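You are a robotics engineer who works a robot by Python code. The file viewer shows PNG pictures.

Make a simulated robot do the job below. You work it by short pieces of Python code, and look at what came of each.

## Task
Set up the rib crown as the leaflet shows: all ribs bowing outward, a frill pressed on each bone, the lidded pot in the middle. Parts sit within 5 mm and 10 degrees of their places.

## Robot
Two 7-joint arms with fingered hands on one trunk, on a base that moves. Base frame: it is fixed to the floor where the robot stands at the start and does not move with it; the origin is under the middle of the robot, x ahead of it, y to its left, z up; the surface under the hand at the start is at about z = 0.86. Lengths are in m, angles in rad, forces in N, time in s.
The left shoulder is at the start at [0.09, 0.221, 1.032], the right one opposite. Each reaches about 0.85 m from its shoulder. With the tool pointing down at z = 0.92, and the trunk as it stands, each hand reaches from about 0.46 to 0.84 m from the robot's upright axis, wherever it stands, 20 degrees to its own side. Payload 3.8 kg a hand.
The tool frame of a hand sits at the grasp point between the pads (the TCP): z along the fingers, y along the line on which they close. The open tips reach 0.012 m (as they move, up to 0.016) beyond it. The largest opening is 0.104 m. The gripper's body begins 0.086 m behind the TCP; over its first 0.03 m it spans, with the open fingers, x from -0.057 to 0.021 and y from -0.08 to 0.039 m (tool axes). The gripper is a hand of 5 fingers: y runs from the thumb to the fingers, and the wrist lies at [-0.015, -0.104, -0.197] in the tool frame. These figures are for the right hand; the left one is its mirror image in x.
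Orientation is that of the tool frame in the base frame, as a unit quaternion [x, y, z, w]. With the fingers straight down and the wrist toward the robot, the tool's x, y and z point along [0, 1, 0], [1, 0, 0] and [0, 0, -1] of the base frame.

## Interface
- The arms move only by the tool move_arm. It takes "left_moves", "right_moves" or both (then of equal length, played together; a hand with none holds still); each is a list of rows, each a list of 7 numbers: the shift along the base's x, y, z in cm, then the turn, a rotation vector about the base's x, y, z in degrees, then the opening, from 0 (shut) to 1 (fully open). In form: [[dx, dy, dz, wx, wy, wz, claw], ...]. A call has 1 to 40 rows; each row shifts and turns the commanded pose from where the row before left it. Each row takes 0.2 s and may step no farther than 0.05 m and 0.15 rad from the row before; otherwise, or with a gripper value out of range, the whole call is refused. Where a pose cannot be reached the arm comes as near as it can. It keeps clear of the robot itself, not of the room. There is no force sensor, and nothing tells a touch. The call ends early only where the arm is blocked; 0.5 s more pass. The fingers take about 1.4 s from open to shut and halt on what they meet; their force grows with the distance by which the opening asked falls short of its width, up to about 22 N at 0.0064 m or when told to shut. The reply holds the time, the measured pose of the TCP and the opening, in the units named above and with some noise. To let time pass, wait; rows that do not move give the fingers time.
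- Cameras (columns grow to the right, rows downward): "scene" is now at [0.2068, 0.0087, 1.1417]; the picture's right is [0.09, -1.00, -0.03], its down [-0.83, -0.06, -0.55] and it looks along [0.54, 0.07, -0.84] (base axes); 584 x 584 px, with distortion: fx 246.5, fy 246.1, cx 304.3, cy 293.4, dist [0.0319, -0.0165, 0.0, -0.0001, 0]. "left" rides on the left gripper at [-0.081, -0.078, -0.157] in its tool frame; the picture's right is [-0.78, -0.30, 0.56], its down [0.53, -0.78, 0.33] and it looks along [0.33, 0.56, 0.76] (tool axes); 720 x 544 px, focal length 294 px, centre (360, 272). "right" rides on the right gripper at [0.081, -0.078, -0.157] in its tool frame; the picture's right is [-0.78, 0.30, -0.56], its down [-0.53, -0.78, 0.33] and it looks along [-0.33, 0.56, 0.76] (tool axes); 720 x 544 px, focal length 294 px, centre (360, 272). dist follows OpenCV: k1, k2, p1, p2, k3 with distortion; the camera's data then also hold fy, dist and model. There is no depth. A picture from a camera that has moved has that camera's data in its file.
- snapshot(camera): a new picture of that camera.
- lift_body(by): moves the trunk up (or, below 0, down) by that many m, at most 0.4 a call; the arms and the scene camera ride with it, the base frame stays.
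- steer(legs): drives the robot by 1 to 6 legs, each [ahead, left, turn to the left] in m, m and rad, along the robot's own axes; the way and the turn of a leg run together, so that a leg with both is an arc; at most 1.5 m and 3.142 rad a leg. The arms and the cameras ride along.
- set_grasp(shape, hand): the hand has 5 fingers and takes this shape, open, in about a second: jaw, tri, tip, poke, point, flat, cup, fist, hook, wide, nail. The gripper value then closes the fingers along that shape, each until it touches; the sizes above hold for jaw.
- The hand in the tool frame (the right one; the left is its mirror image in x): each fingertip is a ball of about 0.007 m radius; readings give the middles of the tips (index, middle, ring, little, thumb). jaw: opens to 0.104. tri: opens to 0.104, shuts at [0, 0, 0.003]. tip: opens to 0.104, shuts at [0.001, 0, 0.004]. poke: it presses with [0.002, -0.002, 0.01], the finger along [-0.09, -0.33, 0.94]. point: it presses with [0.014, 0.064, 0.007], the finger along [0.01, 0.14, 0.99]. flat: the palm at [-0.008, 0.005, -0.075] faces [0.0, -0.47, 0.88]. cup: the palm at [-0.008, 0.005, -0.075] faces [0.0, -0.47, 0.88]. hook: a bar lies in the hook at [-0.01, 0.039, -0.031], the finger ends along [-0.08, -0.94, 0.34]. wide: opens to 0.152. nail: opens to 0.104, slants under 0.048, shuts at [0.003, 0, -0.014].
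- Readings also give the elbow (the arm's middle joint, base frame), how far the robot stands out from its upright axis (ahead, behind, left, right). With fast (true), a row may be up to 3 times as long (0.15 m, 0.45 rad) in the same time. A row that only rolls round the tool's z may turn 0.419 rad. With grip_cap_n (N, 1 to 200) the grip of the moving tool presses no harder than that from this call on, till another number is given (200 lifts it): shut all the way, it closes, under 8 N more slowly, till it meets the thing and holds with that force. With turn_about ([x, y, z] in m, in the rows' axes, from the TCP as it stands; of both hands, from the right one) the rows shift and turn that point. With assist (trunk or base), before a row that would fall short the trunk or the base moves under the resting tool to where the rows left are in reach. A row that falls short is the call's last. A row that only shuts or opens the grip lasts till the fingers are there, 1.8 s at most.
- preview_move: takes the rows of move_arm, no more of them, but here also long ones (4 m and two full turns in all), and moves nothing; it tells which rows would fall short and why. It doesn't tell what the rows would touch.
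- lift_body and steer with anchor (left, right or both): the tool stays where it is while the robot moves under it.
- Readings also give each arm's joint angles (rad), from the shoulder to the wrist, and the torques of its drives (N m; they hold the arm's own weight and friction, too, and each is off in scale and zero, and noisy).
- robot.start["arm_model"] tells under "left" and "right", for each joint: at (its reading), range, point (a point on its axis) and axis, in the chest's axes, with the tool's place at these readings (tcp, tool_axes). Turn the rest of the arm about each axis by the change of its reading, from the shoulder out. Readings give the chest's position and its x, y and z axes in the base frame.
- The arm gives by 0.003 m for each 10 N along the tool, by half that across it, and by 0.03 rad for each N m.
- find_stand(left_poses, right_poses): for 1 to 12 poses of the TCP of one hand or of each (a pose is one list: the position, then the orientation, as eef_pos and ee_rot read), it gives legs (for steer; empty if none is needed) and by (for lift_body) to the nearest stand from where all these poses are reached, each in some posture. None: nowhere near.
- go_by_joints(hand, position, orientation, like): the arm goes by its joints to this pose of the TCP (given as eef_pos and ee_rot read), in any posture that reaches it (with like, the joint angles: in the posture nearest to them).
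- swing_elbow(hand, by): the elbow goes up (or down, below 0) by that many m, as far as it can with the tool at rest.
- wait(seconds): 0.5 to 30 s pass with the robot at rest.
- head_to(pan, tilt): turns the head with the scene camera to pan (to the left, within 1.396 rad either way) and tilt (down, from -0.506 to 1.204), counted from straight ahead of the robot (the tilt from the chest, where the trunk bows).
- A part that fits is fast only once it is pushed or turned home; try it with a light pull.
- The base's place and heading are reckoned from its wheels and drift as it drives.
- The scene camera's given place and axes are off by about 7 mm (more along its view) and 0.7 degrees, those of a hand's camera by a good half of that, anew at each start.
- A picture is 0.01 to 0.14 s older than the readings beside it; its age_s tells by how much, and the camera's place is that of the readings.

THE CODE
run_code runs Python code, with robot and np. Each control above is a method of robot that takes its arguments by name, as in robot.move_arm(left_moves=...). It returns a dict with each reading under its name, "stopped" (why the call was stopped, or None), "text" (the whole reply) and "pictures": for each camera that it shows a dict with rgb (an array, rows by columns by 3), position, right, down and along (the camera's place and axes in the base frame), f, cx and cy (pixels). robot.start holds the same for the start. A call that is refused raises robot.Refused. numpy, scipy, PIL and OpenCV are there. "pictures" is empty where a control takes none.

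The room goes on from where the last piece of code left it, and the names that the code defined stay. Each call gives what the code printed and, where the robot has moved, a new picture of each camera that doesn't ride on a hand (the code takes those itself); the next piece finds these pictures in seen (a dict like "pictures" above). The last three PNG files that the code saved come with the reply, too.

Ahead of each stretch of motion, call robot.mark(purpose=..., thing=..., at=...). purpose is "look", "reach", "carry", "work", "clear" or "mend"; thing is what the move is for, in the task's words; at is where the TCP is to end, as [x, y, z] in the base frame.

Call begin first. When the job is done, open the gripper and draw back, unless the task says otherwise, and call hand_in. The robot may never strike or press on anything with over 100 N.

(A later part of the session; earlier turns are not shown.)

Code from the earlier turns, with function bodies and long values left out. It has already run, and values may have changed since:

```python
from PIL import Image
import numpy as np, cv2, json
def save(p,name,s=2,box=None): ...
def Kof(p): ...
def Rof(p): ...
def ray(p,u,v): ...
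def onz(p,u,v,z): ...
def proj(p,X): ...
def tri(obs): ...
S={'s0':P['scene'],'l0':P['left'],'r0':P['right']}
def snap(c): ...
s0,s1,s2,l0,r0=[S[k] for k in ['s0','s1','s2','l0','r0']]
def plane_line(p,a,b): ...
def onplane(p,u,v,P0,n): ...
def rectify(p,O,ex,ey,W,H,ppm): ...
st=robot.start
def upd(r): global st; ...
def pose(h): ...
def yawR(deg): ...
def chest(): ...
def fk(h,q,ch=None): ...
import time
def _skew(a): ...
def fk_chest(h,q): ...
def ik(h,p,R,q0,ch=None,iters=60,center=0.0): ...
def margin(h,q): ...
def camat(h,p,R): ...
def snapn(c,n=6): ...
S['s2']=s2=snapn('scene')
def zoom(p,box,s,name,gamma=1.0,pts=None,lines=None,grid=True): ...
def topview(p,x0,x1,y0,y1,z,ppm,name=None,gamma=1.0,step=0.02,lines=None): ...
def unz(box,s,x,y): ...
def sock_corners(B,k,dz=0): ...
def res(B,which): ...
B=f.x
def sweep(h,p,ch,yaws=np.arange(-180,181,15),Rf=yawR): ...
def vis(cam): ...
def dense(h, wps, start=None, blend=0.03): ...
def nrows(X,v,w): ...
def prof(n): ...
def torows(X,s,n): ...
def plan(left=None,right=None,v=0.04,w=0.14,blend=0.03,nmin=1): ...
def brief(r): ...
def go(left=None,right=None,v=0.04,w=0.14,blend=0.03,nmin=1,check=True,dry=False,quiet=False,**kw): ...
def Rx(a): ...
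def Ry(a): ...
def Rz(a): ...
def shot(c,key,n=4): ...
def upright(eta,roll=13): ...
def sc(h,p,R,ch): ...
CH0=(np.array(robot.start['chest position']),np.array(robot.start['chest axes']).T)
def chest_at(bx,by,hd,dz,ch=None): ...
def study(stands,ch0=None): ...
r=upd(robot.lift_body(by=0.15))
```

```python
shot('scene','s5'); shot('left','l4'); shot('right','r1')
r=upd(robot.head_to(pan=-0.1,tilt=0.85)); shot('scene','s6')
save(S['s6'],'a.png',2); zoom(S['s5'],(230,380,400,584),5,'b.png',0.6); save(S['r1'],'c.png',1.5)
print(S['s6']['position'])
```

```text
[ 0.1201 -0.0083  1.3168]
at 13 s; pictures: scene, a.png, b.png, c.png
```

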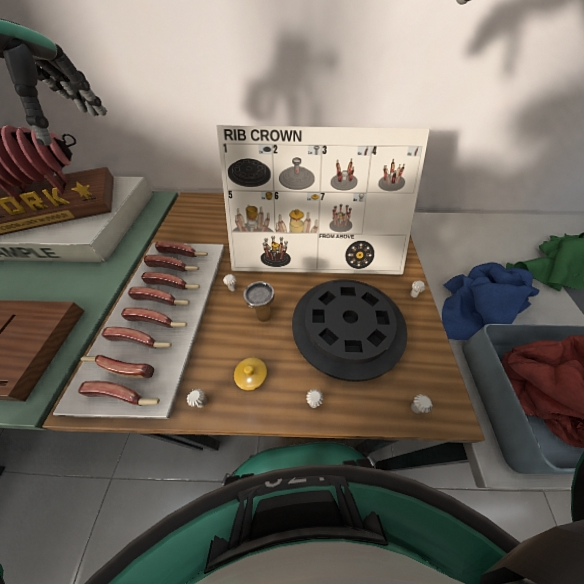

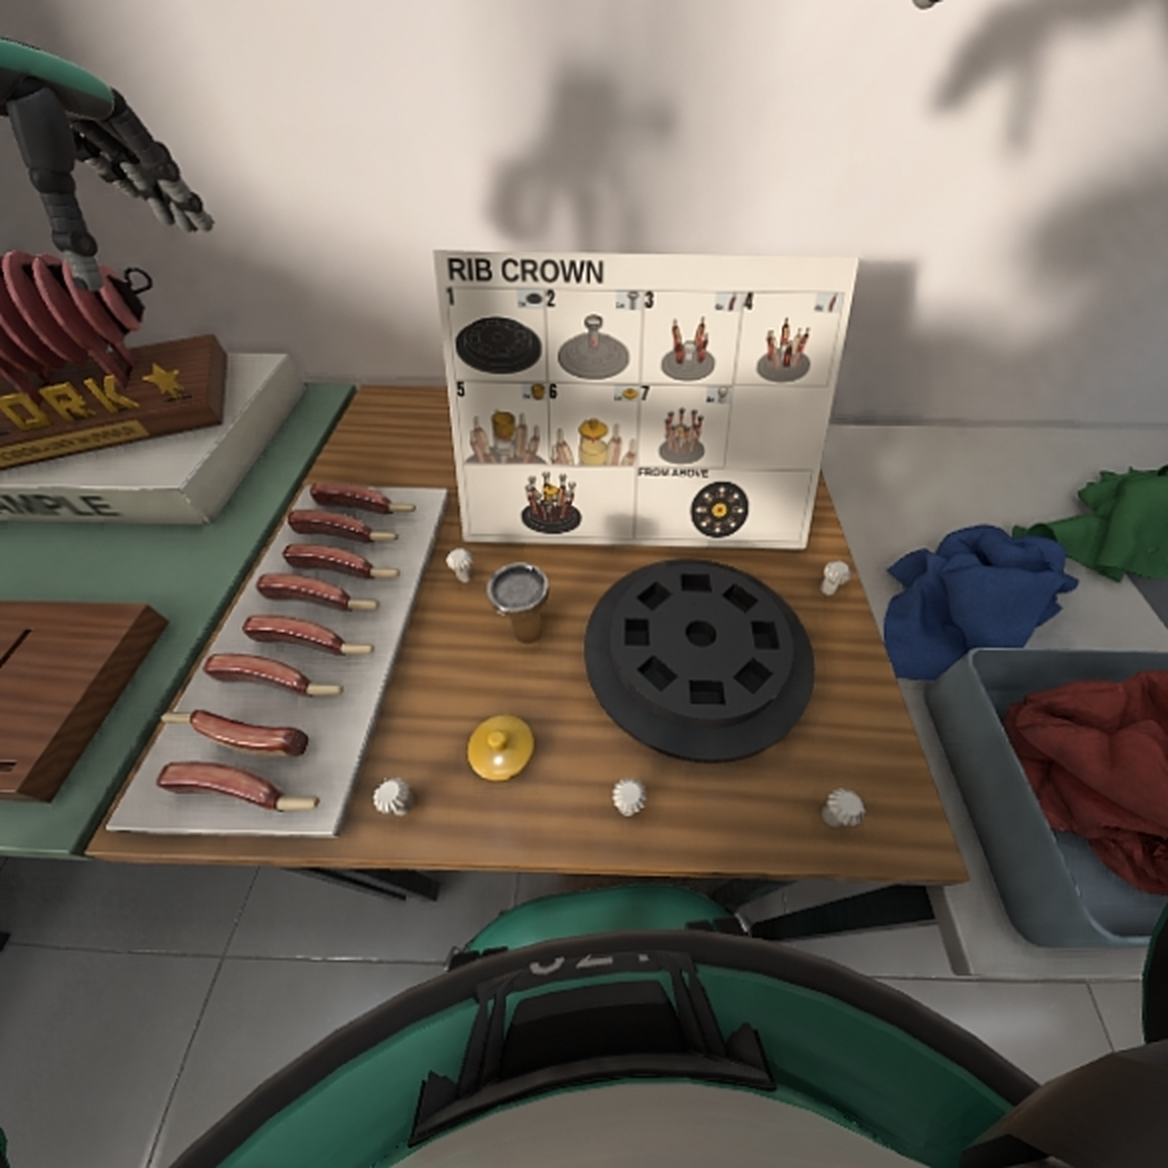

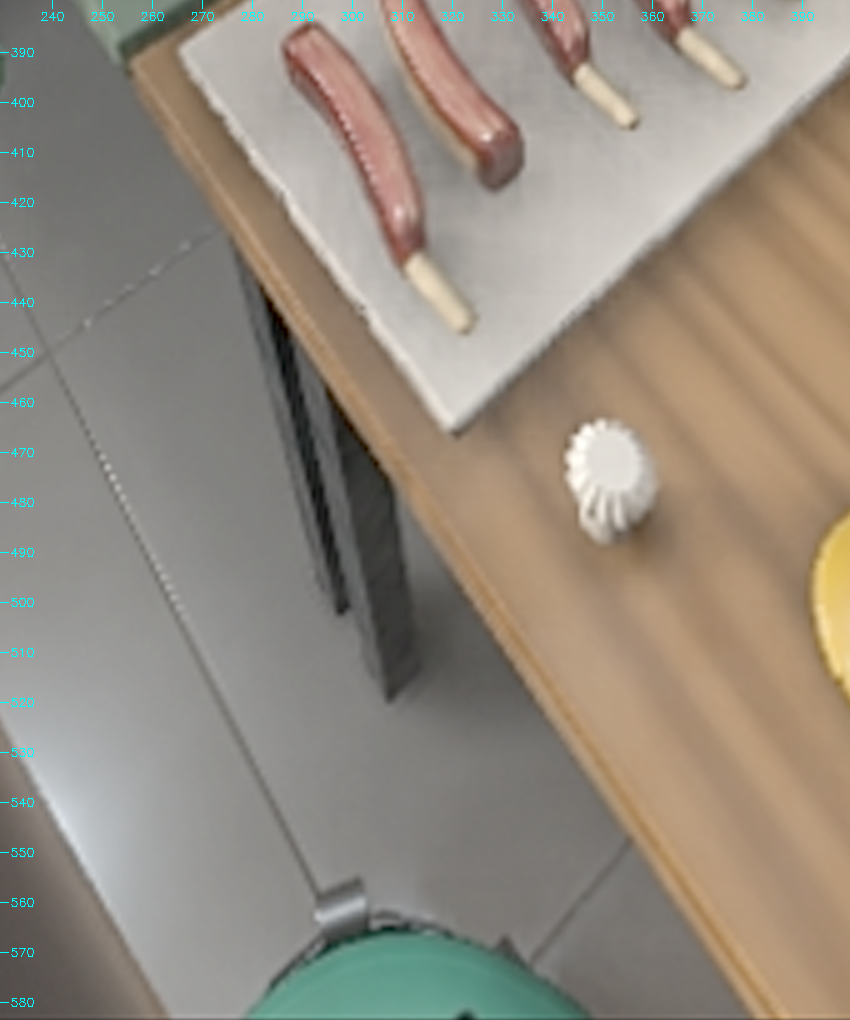

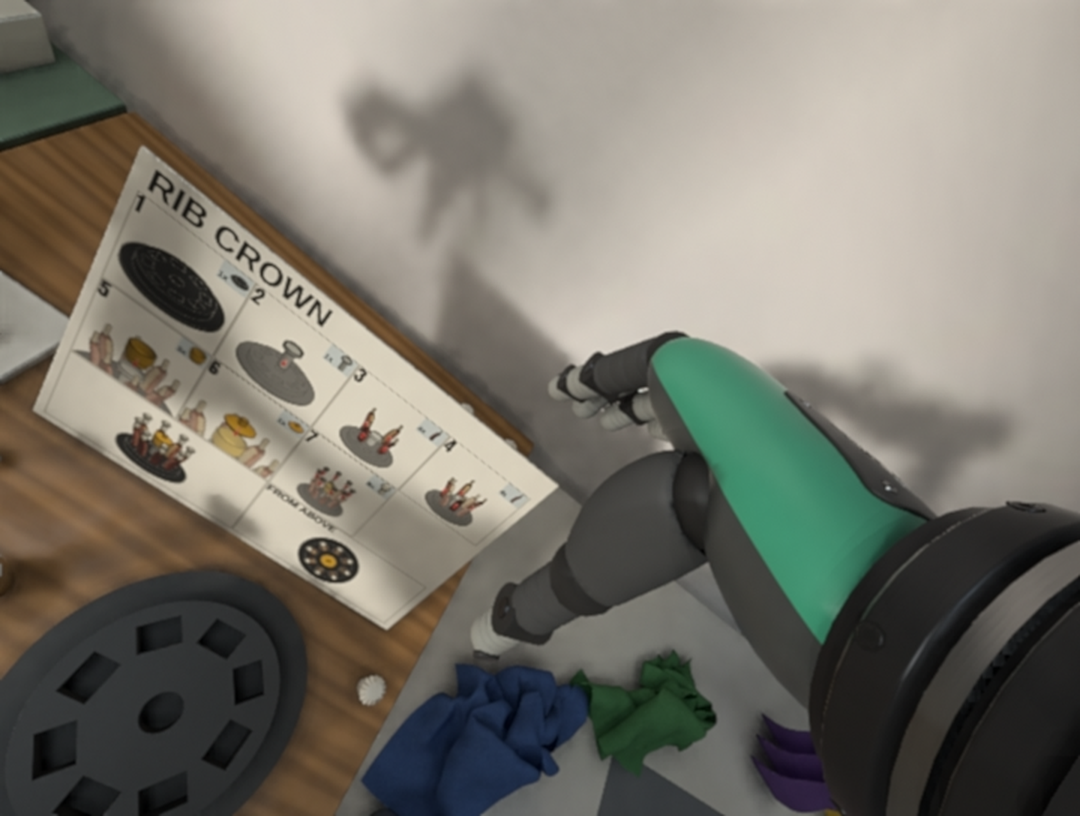

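```python
s5,s6,r1,l3,l4=[S[k] for k in ('s5','s6','r1','l3','l4')]
zoom(s6,(340,420,520,500),7,'a.png',0.5)
print('legfoot',onz(s6,752/2,938/2,0).round(3),'legtop',onz(s6,930/2,918/2,0.8).round(3),onz(s6,930/2,918/2,0.75).round(3))
print('left leg',onz(s6,437/2,898/2,0).round(3),onz(s5,307.5,520,0).round(3))
print('table corner',onz(s6,968/2,881/2,0.858).round(3),onz(s6,86/2,853/2,0.858).round(3))
print('right table corner',onz(s6,972/2,977/2,0.79).round(3),onz(s6,1140/2,983/2,0.79).round(3))
print('basket',tri([(s6,972/2,650/2),(s1,845/2,542/2)]))
CH1=chest()
study([(-0.08,-0.09,0,0.0),(-0.08,0,0,0),(-0.08,-0.04,0,0),(-0.1,0,-7,0),(-0.05,-0.02,0,0),(-0.1,-0.04,-5,0)],CH1)
```

```text
legfoot [ 0.112 -0.331  0.   ] legtop [ 0.116 -0.292  0.8  ] [ 0.116 -0.32   0.75 ]
left leg [0.253 0.353 0.   ] [0.268 0.339 0.   ]
table corner [ 0.137 -0.303  0.858] [0.226 0.403 0.858]
right table corner [ 0.073 -0.313  0.79 ] [ 0.052 -0.454  0.79 ]
basket (array([ 0.31893948, -0.3839607 ,  0.89579377]), [array([-0. , -0.1]), array([0. , 0.1])])
-0.08 -0.09 0 0.0 L [0.33, 0.24, 0.58, 0.73] H [0.2, 0.48, 0.5, -0.99, 0.04, 0.28, 0.17] R [(-180, 60, 0.12), (-120, 45, 0.68), (-75, 60, 0.5), (-180, 45, 0.25)]
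-0.08 0 0 0 L [0.13, 0.03, 0.81, 0.91] H [0.34, 0.66, 0.45, 0.25, 0.15, 0.32, 0.02] R [None, (-150, 30, 0.6), (-180, 60, 0.46), (-180, 30, 0.22)]
-0.08 -0.04 0 0 L [0.21, 0.12, 0.73, 0.85] H [0.28, 0.58, 0.46, 0.22, 0.1, 0.31, 0.09] R [(-180, 60, 0.02), (-135, 45, 0.63), (-180, 60, 0.54), (-180, 30, 0.22)]
-0.1 0 -7 0 L [0.12, 0.02, 0.86, 0.96] H [0.35, 0.56, 0.43, 0.23, 0.13, 0.32, 0.03] R [(-180, 45, 0.12), (-120, 30, 0.79), (-105, 60, 0.59), (-180, 30, 0.4)]
-0.05 -0.02 0 0 L [0.09, -0.02, 1.03, 0.95] H [0.37, 0.58, 0.37, 0.16, 0.12, 0.32, 0.05] R [None, (-180, 45, 0.49), (-180, 60, 0.43), (-180, 30, 0.11)]
-0.1 -0.04 -5 0 L [0.22, 0.13, 0.71, 0.84] H [0.28, 0.51, 0.47, 0.22, 0.08, 0.31, 0.1] R [(-180, 60, 0.15), (-120, 30, 0.76), (-90, 60, 0.58), (-180, 30, 0.37)]
at 13 s; pictures: a.png
```

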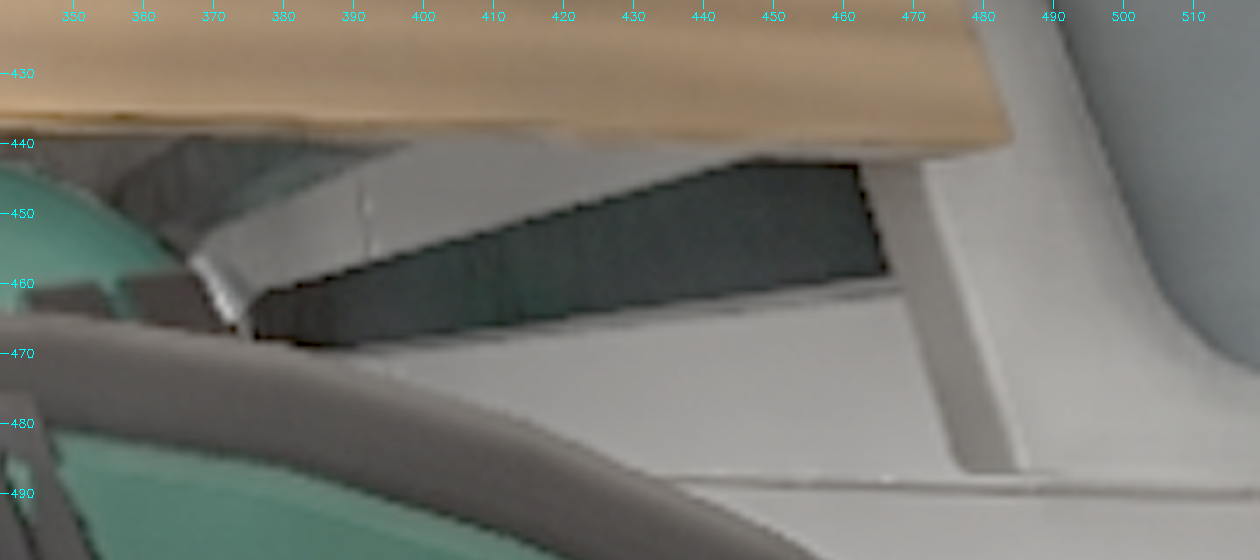

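```python
robot.mark(purpose='reach',thing='post',at=[0.43,-0.25,1.30])
r=upd(robot.steer(legs=[[-0.11,-0.03,-0.03]])); brief(r); print(r['robot x, y, heading'])
for h in ('right','left'):
    r=upd(robot.set_grasp(shape='tri',hand=h)); print(r[h+'_fingertips'],r[h+'_grip_width'],r[h+'_eef_pos'])
shot('scene','s7',6); shot('left','l5'); shot('right','r2')
save(S['s7'],'a.png',2); save(S['l5'],'b.png',1.5); save(S['r2'],'c.png',1.5)
```

```text
t 14.8 stopped None
  left [0.499, 0.2548, 1.1712] [0.802, 0.598, -0.003, -0.002] w 0.1038 q [1.377, 0.752, -0.565, 1.405, 1.065, -1.658, 0.087]
  right [0.4227, -0.2441, 1.305] [0.717, 0.697, 0.0, 0.0] w 0.1037 q [1.983, 0.71, -1.089, 1.461, -1.85, 1.798, -2.48]
[-0.1135, -0.0281, -0.031]
[[0.0079, 0.0572, 0.0025], [-0.0091, 0.0588, 0.0043], [-0.0242, -0.007, -0.0507], [-0.0359, -0.0082, -0.0561], [0.0, -0.0591, 0.0019]] 0.1023 [0.4222, -0.2449, 1.307]
[[-0.0075, 0.0586, 0.0032], [0.0098, 0.059, 0.0038], [0.0255, -0.0067, -0.052], [0.0361, -0.0084, -0.0557], [0.0004, -0.0595, 0.0014]] 0.1021 [0.4984, 0.2549, 1.171]
at 17 s; pictures: scene, a.png, b.png, c.png
```

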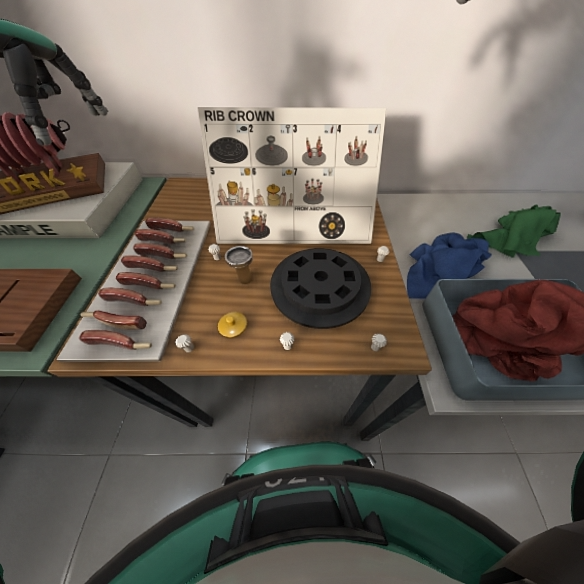

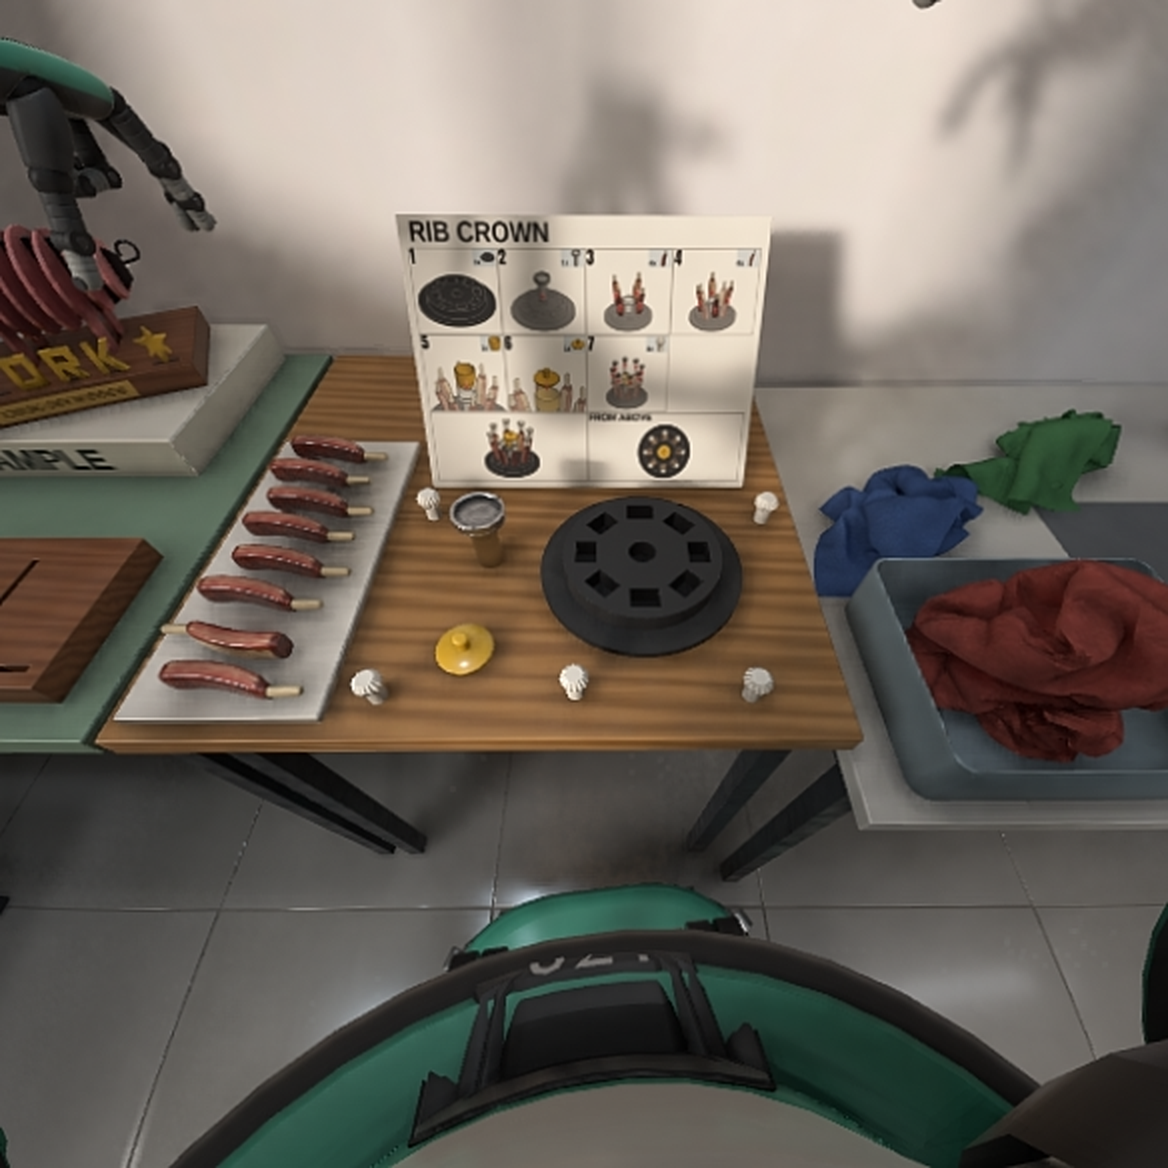

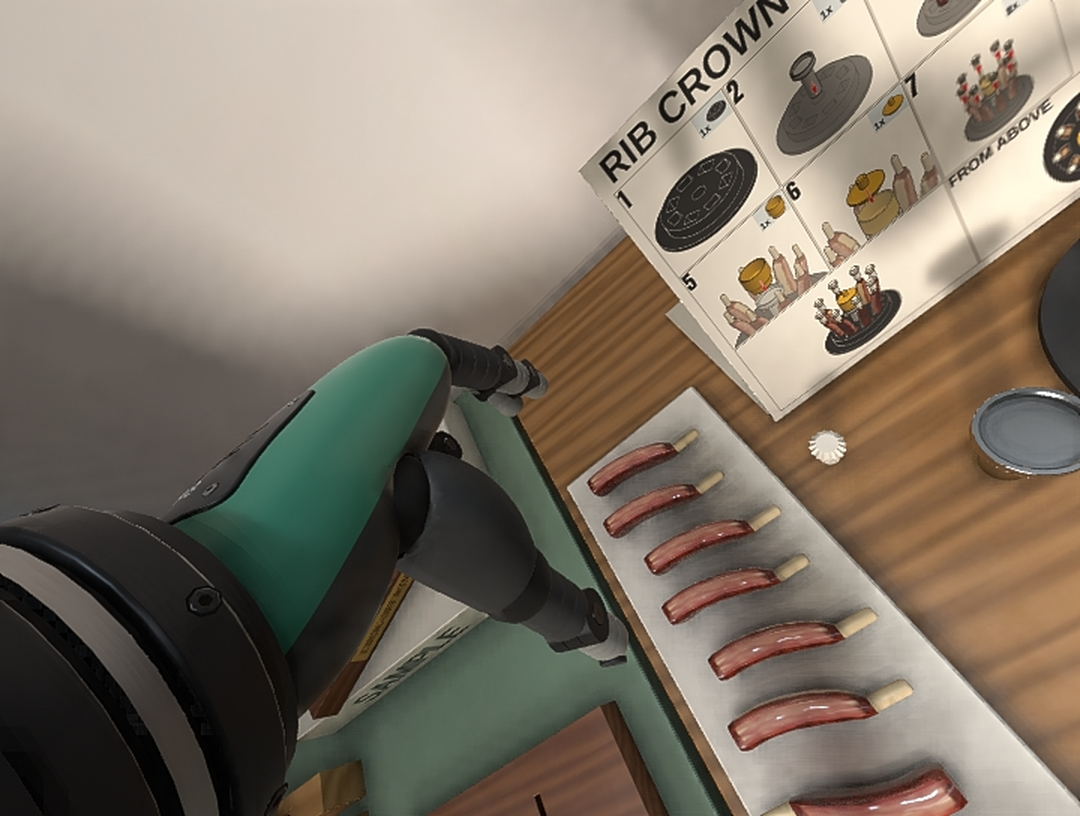

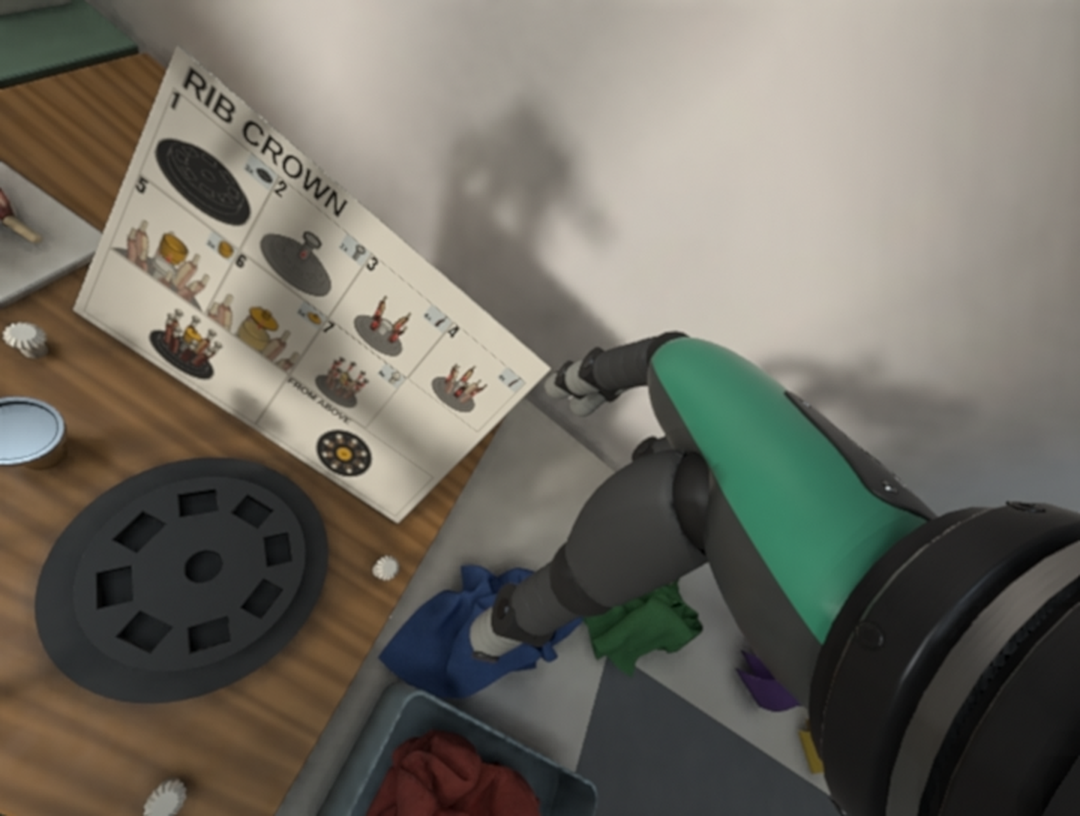

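```python
robot.mark(purpose='reach',thing='post',at=[0.405,0.047,0.932])
go(right=[([0.385,-0.10,1.14],yawR(12),0.9)])
shot('right','r3'); shot('scene','s8')
go(right=[([0.405,0.045,1.0],yawR(28),0.78)])
shot('right','r4'); shot('scene','s9'); shot('left','l6')
print(st['right_fingertips'])
save(S['r3'],'a.png',1.5); save(S['r4'],'b.png',2); save(S['l6'],'c.png',1.5)
```

```text
right n 7 err mm [ 0.1 -0.2  0.8] deg [-0.16 -0.02  0.02] w 0.0943 q [1.698, 0.665, -1.201, 1.901, -1.953, 1.567, -2.208]
right n 7 err mm [ 0.1 -1.7 -2.6] deg [ 0.29  0.49 -0.36] w 0.0837 q [1.511, 0.323, -1.412, 1.653, -2.169, 1.244, -2.29]
[[0.0085, 0.0479, 0.006], [-0.01, 0.0477, 0.0035], [-0.025, -0.0073, -0.0549], [-0.036, -0.0081, -0.0619], [-0.0007, -0.048, 0.0037]]
at 21 s; pictures: scene, a.png, b.png, c.png
```

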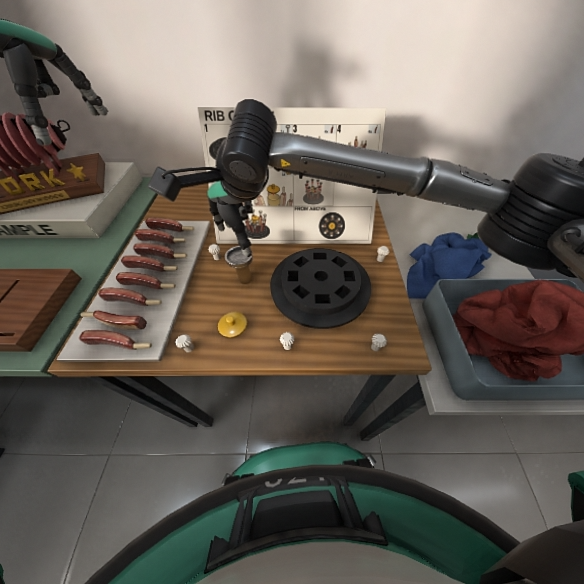

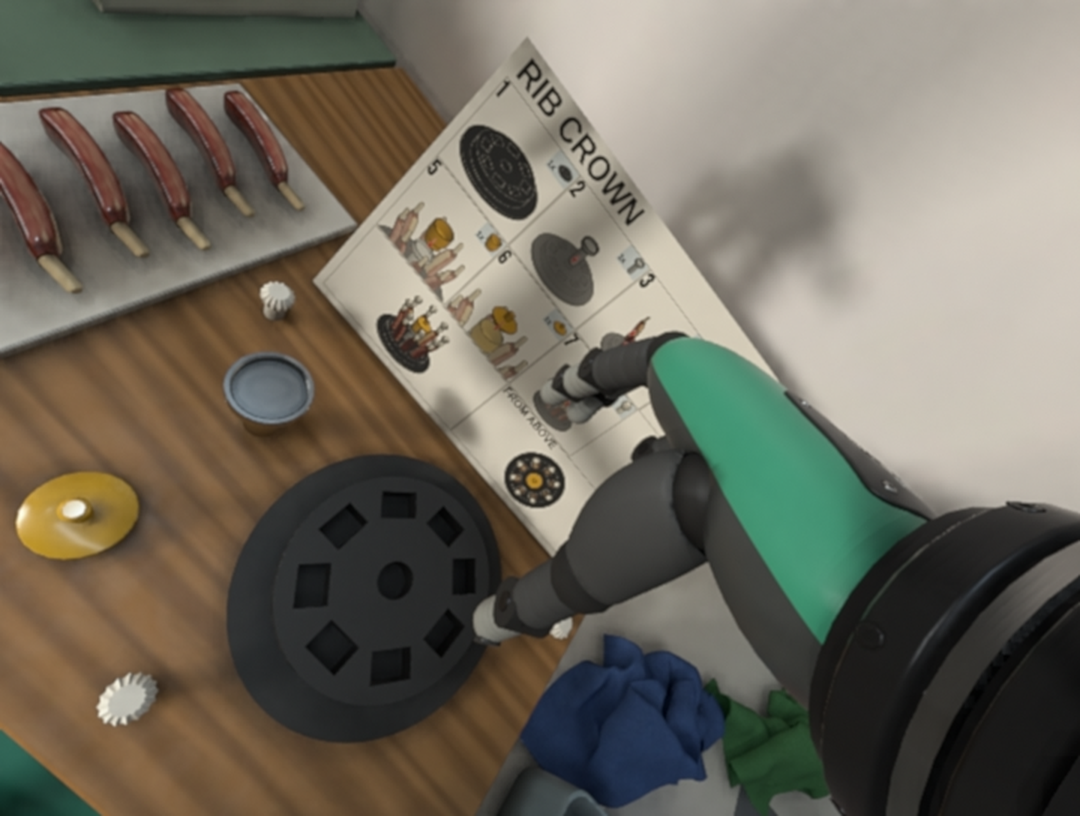

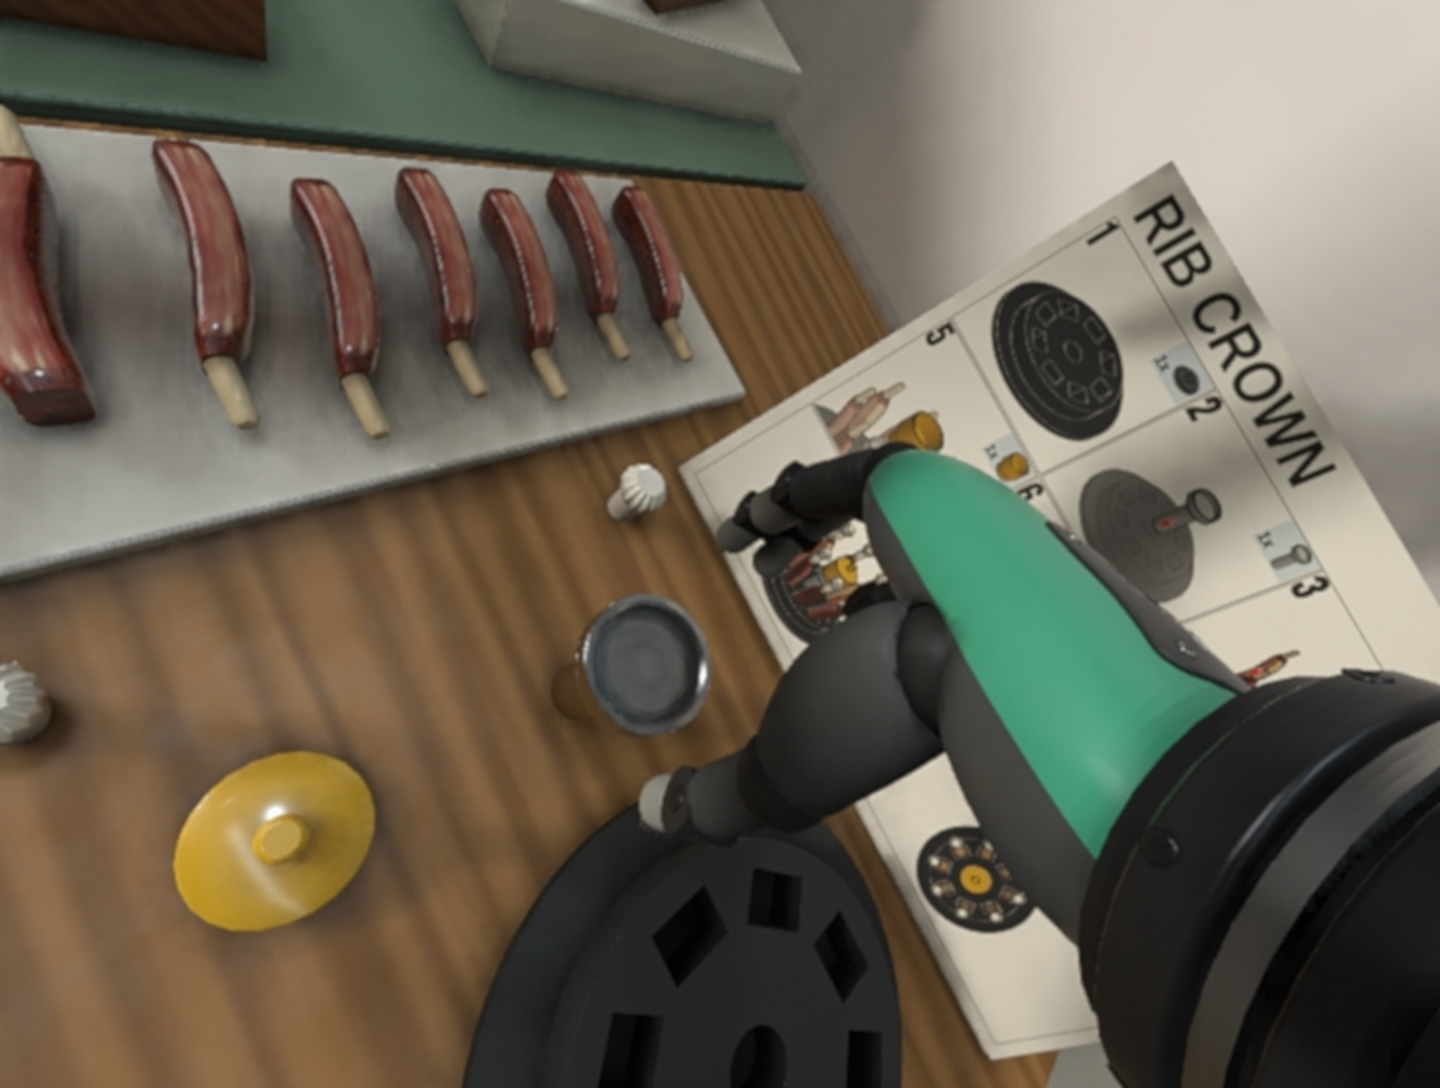

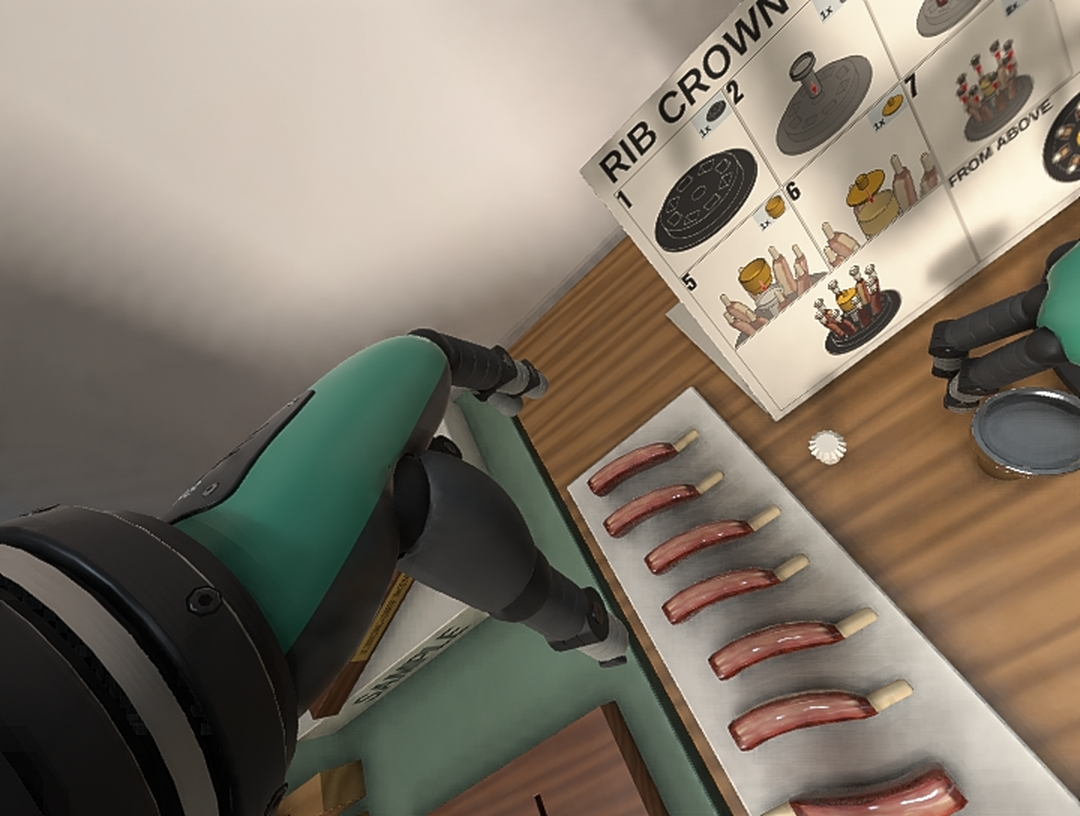

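```python
from scipy import ndimage as ndi
def fproj(p,X,o=None,Rm=None):
    cc=(np.asarray(X,float)-(p['position'] if o is None else o))@(p['R'] if Rm is None and 'R' in p else Rof(p) if Rm is None else Rm)
    z=np.maximum(cc[...,2],1e-3); x=cc[...,0]/z;y=cc[...,1]/z
    if 'dist' in p:
        k=p['dist'];r2=np.minimum(x*x+y*y,3.5);g=1+k[0]*r2+k[1]*r2*r2
        x,y=x*g+2*k[2]*x*y+k[3]*(r2+2*x*x),y*g+k[2]*(r2+2*y*y)+2*k[3]*x*y
    return np.stack([p['f']*x+p['cx'],p.get('fy',p['f'])*y+p['cy']],-1)
proj=lambda p,X:fproj(p,np.atleast_2d(np.array(X,float)))
def rv2R(v): return cv2.Rodrigues(np.array(v,float))[0]
MOUNT={c_:np.zeros(6) for c_ in('scene','left','right')}
ODO={0:np.zeros(3),1:np.zeros(3)}; STAND=1
for k in S: S[k]['stand']=1 if S[k]['st']['t']>14 else 0
PERT={}
def campose(p,m,odo,pert=None):
    R=p.setdefault('R0',Rof(p)); o=p['position']+R@m[:3]; R=R@rv2R(m[3:])
    if pert is not None: o=o+pert[:3]; R=rv2R(pert[3:])@R
    Z=rv2R([0,0,odo[2]]); return Z@o+[odo[0],odo[1],0],Z@R
def cal(k,pert=True):
    p=S[k] if isinstance(k,str) else k
    o,R=campose(p,MOUNT[p['cam']],ODO[p['stand']],PERT.get(k) if pert and isinstance(k,str) else None)
    q={a:v for a,v in p.items() if a!='R0'}; q.update(position=o,right=R[:,0],down=R[:,1],along=R[:,2],R=R); return q
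# hand masks (static in the hand cameras)
def handmask(c_):
    m=np.zeros((544,720),np.uint8)
    poly=np.array([(0,325),(100,330),(110,310),(195,245),(268,210),(300,212),(372,245),(372,280),(320,300),(375,365),(425,385),(425,450),(370,445),(270,395),(215,480),(205,544),(0,544)])
    if c_=='right': poly=np.c_[719-poly[:,0],poly[:,1]]
    cv2.fillPoly(m,[poly.astype(np.int32)],1); return m
HM={c_:handmask(c_) for c_ in('left','right')}
def gray(p): 
    if 'gray' not in p: p['gray']=cv2.cvtColor(p['rgb'],cv2.COLOR_RGB2GRAY).astype(np.float32)
    return p['gray']
def leaf_frame(Lp):
    yaw,lean,off=Lp; e_=np.array([np.sin(yaw),-np.cos(yaw),0]); f_=np.array([np.cos(yaw),np.sin(yaw),0]); d_=f_*np.sin(lean)+np.array([0,0,np.cos(lean)])
    return np.array([0.545,0.125,0.858])+off*f_,e_,d_
LP=np.array([np.radians(-6.7),np.radians(30),0.0])
def leafX(Lp,s): O,e_,d_=leaf_frame(Lp); return O+s[...,:1]*e_+s[...,1:]*d_
def leaf_patch(q,s,half,ppm=1500):
    n=int(half*ppm); g=np.stack(np.meshgrid(np.arange(-n,n+1),np.arange(-n,n+1)),-1)/ppm+s
    uv=fproj(q,leafX(LP,g)).astype(np.float32); h_,w_=q['rgb'].shape[:2]
    ok=(uv[...,0].min()>1)&(uv[...,1].min()>1)&(uv[...,0].max()<w_-2)&(uv[...,1].max()<h_-2)
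    if ok and q['cam']!='scene': ok=not HM[q['cam']][uv[...,1].astype(int),uv[...,0].astype(int)].any()
    return (cv2.remap(gray(q),uv[...,0],uv[...,1],cv2.INTER_CUBIC) if ok else None)
im=rectify(cal('s6'),leafX(LP,np.array([0,0.3])),leaf_frame(LP)[1],-leaf_frame(LP)[2],0.43,0.3,2500); Image.fromarray(im).save('a.png')
print({k:(S[k]['cam'],S[k]['stand']) for k in S})
```

```text
{'s0': ('scene', 0), 'l0': ('left', 0), 'r0': ('right', 0), 's1': ('scene', 0), 's2': ('scene', 0), 'l1': ('left', 0), 's3': ('scene', 0), 'l2': ('left', 0), 's4': ('scene', 0), 'l3': ('left', 0), 's5': ('scene', 0), 'l4': ('left', 0), 'r1': ('right', 0), 's6': ('scene', 0), 's7': ('scene', 1), 'l5': ('left', 1), 'r2': ('right', 1), 'r3': ('right', 1), 's8': ('scene', 1), 'r4': ('right', 1), 's9': ('scene', 1), 'l6': ('left', 1)}
at 21 s; pictures: a.png
```

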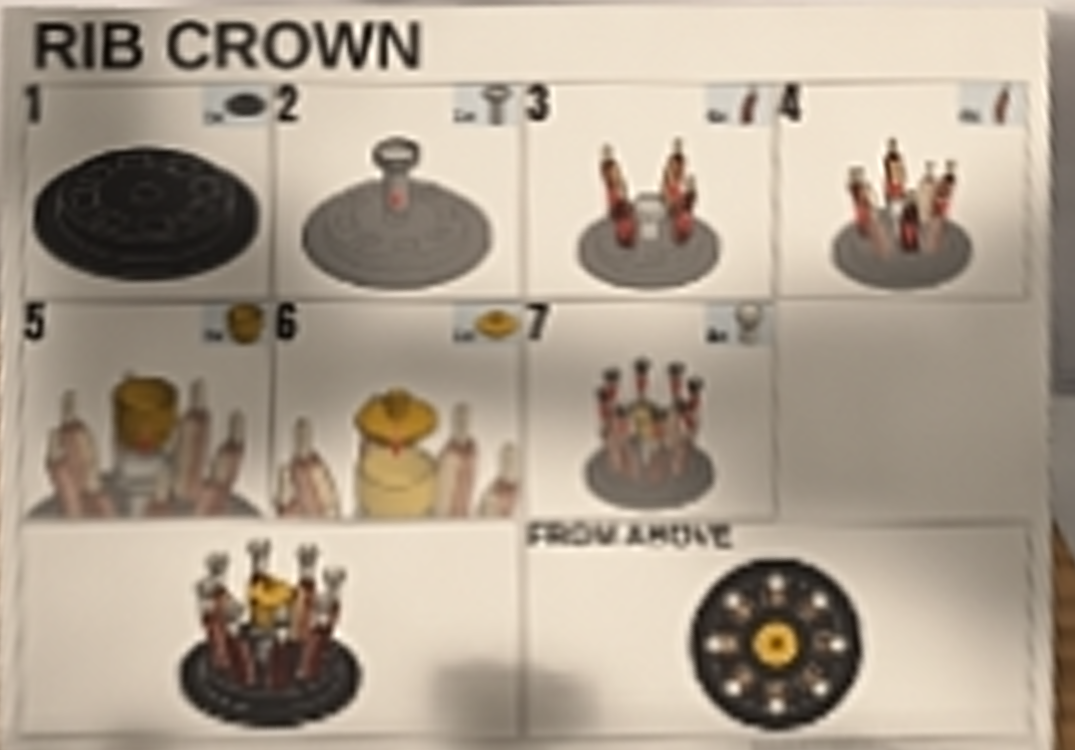

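```python
FE=np.array([(75,50),(200,50),(300,48),(385,48),(55,105),(255,103),(515,103),(768,103),(1000,105),(100,210),(200,210),(397,170),(345,250),(450,250),(615,200),(690,200),(860,200),(925,190),(55,322),(260,322),(515,322),(748,322),(145,410),(70,430),(210,430),(397,420),(310,470),(470,460),(625,400),(680,400),(650,480),(250,585),(305,585),(215,680),(325,680),(570,535),(690,535),(775,640),(735,605),(820,680)],float)
FE=np.c_[FE[:,0]/2500,0.3-FE[:,1]/2500]; FE0=FE.copy()
def bp(a): return ndi.gaussian_filter(a,2.0)-ndi.gaussian_filter(a,12)
def match_leaf(keys,ref='s6',half=0.016,srch=0.012,ppm=1500,thr=0.85):
    out=[]; qr=cal(ref)
    if not hasattr(match_leaf,'T'):
        match_leaf.T=[leaf_patch(qr,s,half+0.006) for s in FE0]
    for k in keys:
        q=cal(k)
        for j,s in enumerate(FE):
            A=leaf_patch(q,s,half+srch); T=match_leaf.T[j]
            if A is None or T is None: continue
            m=9; T=bp(np.log(T+20))[m:-m,m:-m]; Cc=cv2.matchTemplate(bp(np.log(A+20)),T,cv2.TM_CCOEFF_NORMED)
            iy,ix=np.unravel_index(Cc.argmax(),Cc.shape)
            if Cc.max()<thr or min(ix,iy)==0 or max(ix,iy)==Cc.shape[0]-1: continue
            dx=0.5*(Cc[iy,ix-1]-Cc[iy,ix+1])/(Cc[iy,ix-1]-2*Cc[iy,ix]+Cc[iy,ix+1]);dy=0.5*(Cc[iy-1,ix]-Cc[iy+1,ix])/(Cc[iy-1,ix]-2*Cc[iy,ix]+Cc[iy+1,ix])
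            dl=(np.array([ix+dx,iy+dy])-(Cc.shape[0]-1)/2)/ppm
            out.append((k,j,fproj(q,leafX(LP,s+dl))))
    return out
# base model: cx,cy,ztop,th,Rs,a,b,rhole,Rplate,zplate
BM=np.array([*B[:7],0.016,0.12,0.865])
def base_pts(Bm):
    P_=[];T_=[]
    for k in range(8):
        cs=sock_corners(Bm,k)
        for j in range(4):
            a,b=cs[j],cs[(j+1)%4]
            for t in (0.25,0.5,0.75): P_.append(a+t*(b-a));T_.append((b-a)/np.linalg.norm(b-a))
    for rad,z,n in ((Bm[7],Bm[2],16),(Bm[8],Bm[9],48)):
        for t in np.arange(n)*2*np.pi/n:
            P_.append([Bm[0]+rad*np.cos(t),Bm[1]+rad*np.sin(t),z]);T_.append([np.sin(t),-np.cos(t),0])
    return np.array(P_),np.array(T_)   # clockwise; inside is on the right
def edge_search(img,uv,nrm,rng,sig=0.6,tang=1.0):
    ts=np.arange(-rng-2,rng+2.01,0.25); tg=np.c_[-nrm[:,1],nrm[:,0]]; acc=0
    for o in (-tang,0,tang):
        g=uv[:,None,:]+ts[None,:,None]*nrm[:,None,:]+o*tg[:,None,:]
        acc=acc+cv2.remap(img,g[...,0].astype(np.float32),g[...,1].astype(np.float32),cv2.INTER_CUBIC)/3
    D=ndi.gaussian_filter1d(acc,sig*4,axis=1,order=1)*4
    return ts[8:-8],D[:,8:-8]
def peak(ts,D):
    i=np.clip(D.argmax(1),1,len(ts)-2); r_=np.arange(len(D)); a,b,c_=D[r_,i-1],D[r_,i],D[r_,i+1]
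    den=a-2*b+c_; off=np.where(den<-1e-9,0.5*(a-c_)/np.minimum(den,-1e-9),0)
    return ts[i]+np.clip(off,-1,1)*0.25,np.where((D.argmax(1)==i),b,0)
def inview(q,uv,m=4):
    h_,w_=q['rgb'].shape[:2]; ok=(uv[:,0]>m)&(uv[:,1]>m)&(uv[:,0]<w_-m)&(uv[:,1]<h_-m)
    if q['cam']!='scene': ok[ok]&=HM[q['cam']][uv[ok,1].astype(int),uv[ok,0].astype(int)]==0
    return ok
def match_base(keys,rng):
    out=[];P_,T_=base_pts(BM); Nin=np.cross(T_,[0,0,1.])
    for k in keys:
        q=cal(k); uv=fproj(q,P_); tg=fproj(q,P_+T_*1e-3)-uv; tg/=np.linalg.norm(tg,axis=1)[:,None]+1e-12; n=np.c_[-tg[:,1],tg[:,0]]
        n*=-np.sign(((fproj(q,P_+Nin*1e-3)-uv)*n).sum(1))[:,None]  # pointing out of the (dark) inside
        ok=inview(q,uv)&((P_-q['position'])@q['along']>0.05)
        far=((P_-q['position'])*Nin).sum(1)<0
        ok[-48:]&=far[-48:]
        if not ok.any(): continue
        idx=np.where(ok)[0]; ts,D=edge_search(gray(q),uv[idx],n[idx],rng); t,g=peak(ts,D); gd=g>np.where(idx>=112,8,2.5)
        out.append((k,idx[gd],uv[idx][gd]+t[gd,None]*n[idx][gd],n[idx][gd]))
    return out
CAMS=['scene','left','right']
def BA(keys,ML,MB,verbose=True,odokeys=(0,)):
    global LP,BM,FE
    x0=np.r_[np.concatenate([MOUNT[c_] for c_ in CAMS]),np.concatenate([ODO[o] for o in odokeys]),LP,BM,FE.ravel(),np.concatenate([PERT.get(k,np.zeros(6)) for k in keys])]
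    ml={k:(np.array([j for kk,j,_ in ML if kk==k],int),np.array([u for kk,j,u in ML if kk==k]).reshape(-1,2)) for k in keys}; mb={m[0]:m[1:] for m in MB}
    no=3*len(odokeys); nf=FE.size
    def un(x):
        od=dict(ODO); od.update({o:x[18+3*i:21+3*i] for i,o in enumerate(odokeys)}); i=18+no
        return {c_:x[6*j:6*j+6] for j,c_ in enumerate(CAMS)},od,x[i:i+3],x[i+3:i+13],x[i+13:i+13+nf].reshape(-1,2),x[i+13+nf:].reshape(-1,6)
    cache={}
    def F(x,parts=False):
        M,od,Lp,Bm,Fe,Pe=un(x); key=Bm.tobytes()
        if key not in cache: cache.clear(); cache[key]=base_pts(Bm)[0]
        P_=cache[key]; X=leafX(Lp,Fe); out=[];rep={}
        for i,k in enumerate(keys):
            p=S[k]; o,R=campose(p,M[p['cam']],od[p['stand']],Pe[i]); a=b=np.zeros(0)
            if len(ml[k][0]): a=(fproj(p,X[ml[k][0]],o,R)-ml[k][1]).ravel()
            if k in mb and len(mb[k][0]): b=((fproj(p,P_[mb[k][0]],o,R)-mb[k][1])*mb[k][2]).sum(1)
            rep[k]=(a,b); ab=np.r_[a,b]/0.3; out.append(np.sign(ab)*np.sqrt(4*np.log1p(ab**2/4)))
        if parts: return rep
        out.append((Pe/[5e-4,5e-4,5e-4,1e-3,1e-3,1e-3]).ravel())
        out+=[M['scene']/[.005,.005,.007,.01,.01,.01],M['left']/[.003,.003,.004,.006,.006,.006],M['right']/[.003,.003,.004,.006,.006,.006],(Fe-FE0).ravel()/0.005]+[od[o]/[.02,.02,.03] for o in odokeys]
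        return np.concatenate(out)
    x=x0.copy()
    for it in range(6):
        f0=F(x); J=np.empty((len(f0),len(x)))
        for i in range(len(x)):
            xx=x.copy(); xx[i]+=1e-6; J[:,i]=(F(xx)-f0)/1e-6
        dx=-np.linalg.solve(J.T@J+1e-3*np.eye(len(x)),J.T@f0); a=1
        while (F(x+a*dx)**2).sum()>(f0**2).sum() and a>0.01: a/=2
        x=x+a*dx
    M,od,LP,BM,FE,Pe=un(x); MOUNT.update(M); ODO.update(od); PERT.update({k:Pe[i] for i,k in enumerate(keys)})
    if verbose:
        sd=np.sqrt(np.diag(np.linalg.inv(J.T@J)))
        for k,(a,b) in F(x,True).items(): print(k,len(a)//2,round(float(np.median(abs(a))),2) if len(a) else '-',len(b),round(float(np.median(abs(b))),2) if len(b) else '-',(PERT[k]*1000).round(1))
        for j,c_ in enumerate(CAMS): print(c_,(M[c_]*1000).round(1),'+-',(sd[6*j:6*j+6]*1000).round(1))
        print('odo',{o:(od[o]*1000).round(1) for o in od},'LP',np.degrees(LP[:2]).round(2),LP[2].round(4)); print('BM',BM.round(4),np.degrees(BM[3]).round(2),(sd[21+no:31+no]*1000).round(1))
KEYS=['s0','s1','s2','s5','s6','s7','s8','s9','l0','l1','l2','l3','l4','l5','r0','r1','r2','r3','r4']
t0=time.time()
ML=match_leaf(KEYS,srch=0.016); BA(KEYS,ML,[],False)
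MB=match_base(KEYS,4); ML=match_leaf(KEYS); BA(KEYS,ML,MB,False)
MB=match_base(KEYS,2); ML=match_leaf(KEYS,srch=0.006); BA(KEYS,ML,MB); print(time.time()-t0)
```

```text
s0 30 0.04 144 0.11 [ 0.6  0.  -0.3  0.3 -0.6  0.1]
s1 30 0.06 145 0.1 [0.  0.2 0.1 0.3 0.  0.5]
s2 0 - 0 - [0. 0. 0. 0. 0. 0.]
s5 14 0.03 35 0.14 [-0.7 -0.2  0.1 -0.   0.2 -0.8]
s6 40 0.03 142 0.08 [ 0.2  0.  -0.2  0.1 -0.   0.1]
s7 40 0.03 141 0.07 [-0.  -0.2  0.  -0.1  0.1 -0.1]
s8 34 0.04 141 0.07 [-0.1 -0.1  0.  -0.1  0.1 -0. ]
s9 15 0.03 141 0.07 [-0.  -0.1  0.  -0.2  0.1  0. ]
l0 14 0.05 0 - [ 0.9 -0.1  0.3  0.7 -1.5 -0. ]
l1 20 0.09 0 - [-0.2  0.3 -0.1  0.2  1.2  0.1]
l2 4 0.17 0 - [ 0.1  1.1 -1.2  1.4  0.6  0.1]
l3 1 0.03 0 - [ 0.2  0.1  0.   0.1 -0.2  0.2]
l4 11 0.11 0 - [-0.5 -1.2 -0.5 -0.7  0.2 -0.7]
l5 27 0.05 0 - [-0.1 -0.4  0.4 -1.1 -0.4 -0.2]
r0 33 0.08 74 0.11 [-0.8  0.6  0.5  0.6  0.   1. ]
r1 40 0.08 116 0.1 [ 0.2 -0.9  0.4 -0.  -0.2 -0.9]
r2 39 0.07 147 0.09 [-0.1 -0.1 -0.2 -0.1  0.2 -0.9]
r3 25 0.09 128 0.09 [ 0.2  0.3 -0.4 -0.3  0.1  1.2]
r4 11 0.06 69 0.15 [ 0.2  0.5 -0.4  0.1 -0.2 -0.5]
scene [-4.   3.8  3.4 14.7  4.3 13.1] +- [0.5 0.7 0.6 0.7 0.9 1. ]
left [-0.3  2.   1.7  4.1 -5.6 -4. ] +- [0.9 0.8 0.7 1.5 1.4 1.3]
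right [-6.3  1.3 -1.4  2.   2.1  4.6] +- [0.8 0.8 0.6 1.  0.9 1. ]
odo {0: array([ 0.2, -0.5, -0.3]), 1: array([0., 0., 0.])} LP [-8.02 30.06] 0.0059
BM [ 0.3694 -0.127   0.8896  0.6471  0.064   0.0236  0.0315  0.0153  0.1177
  0.8659] 37.07 [0.8 0.5 0.6 1.2 0.1 0.  0.1 0.  0.2 0.6]
19.567257165908813
at 21 s; pictures: none, as the robot has not moved
```

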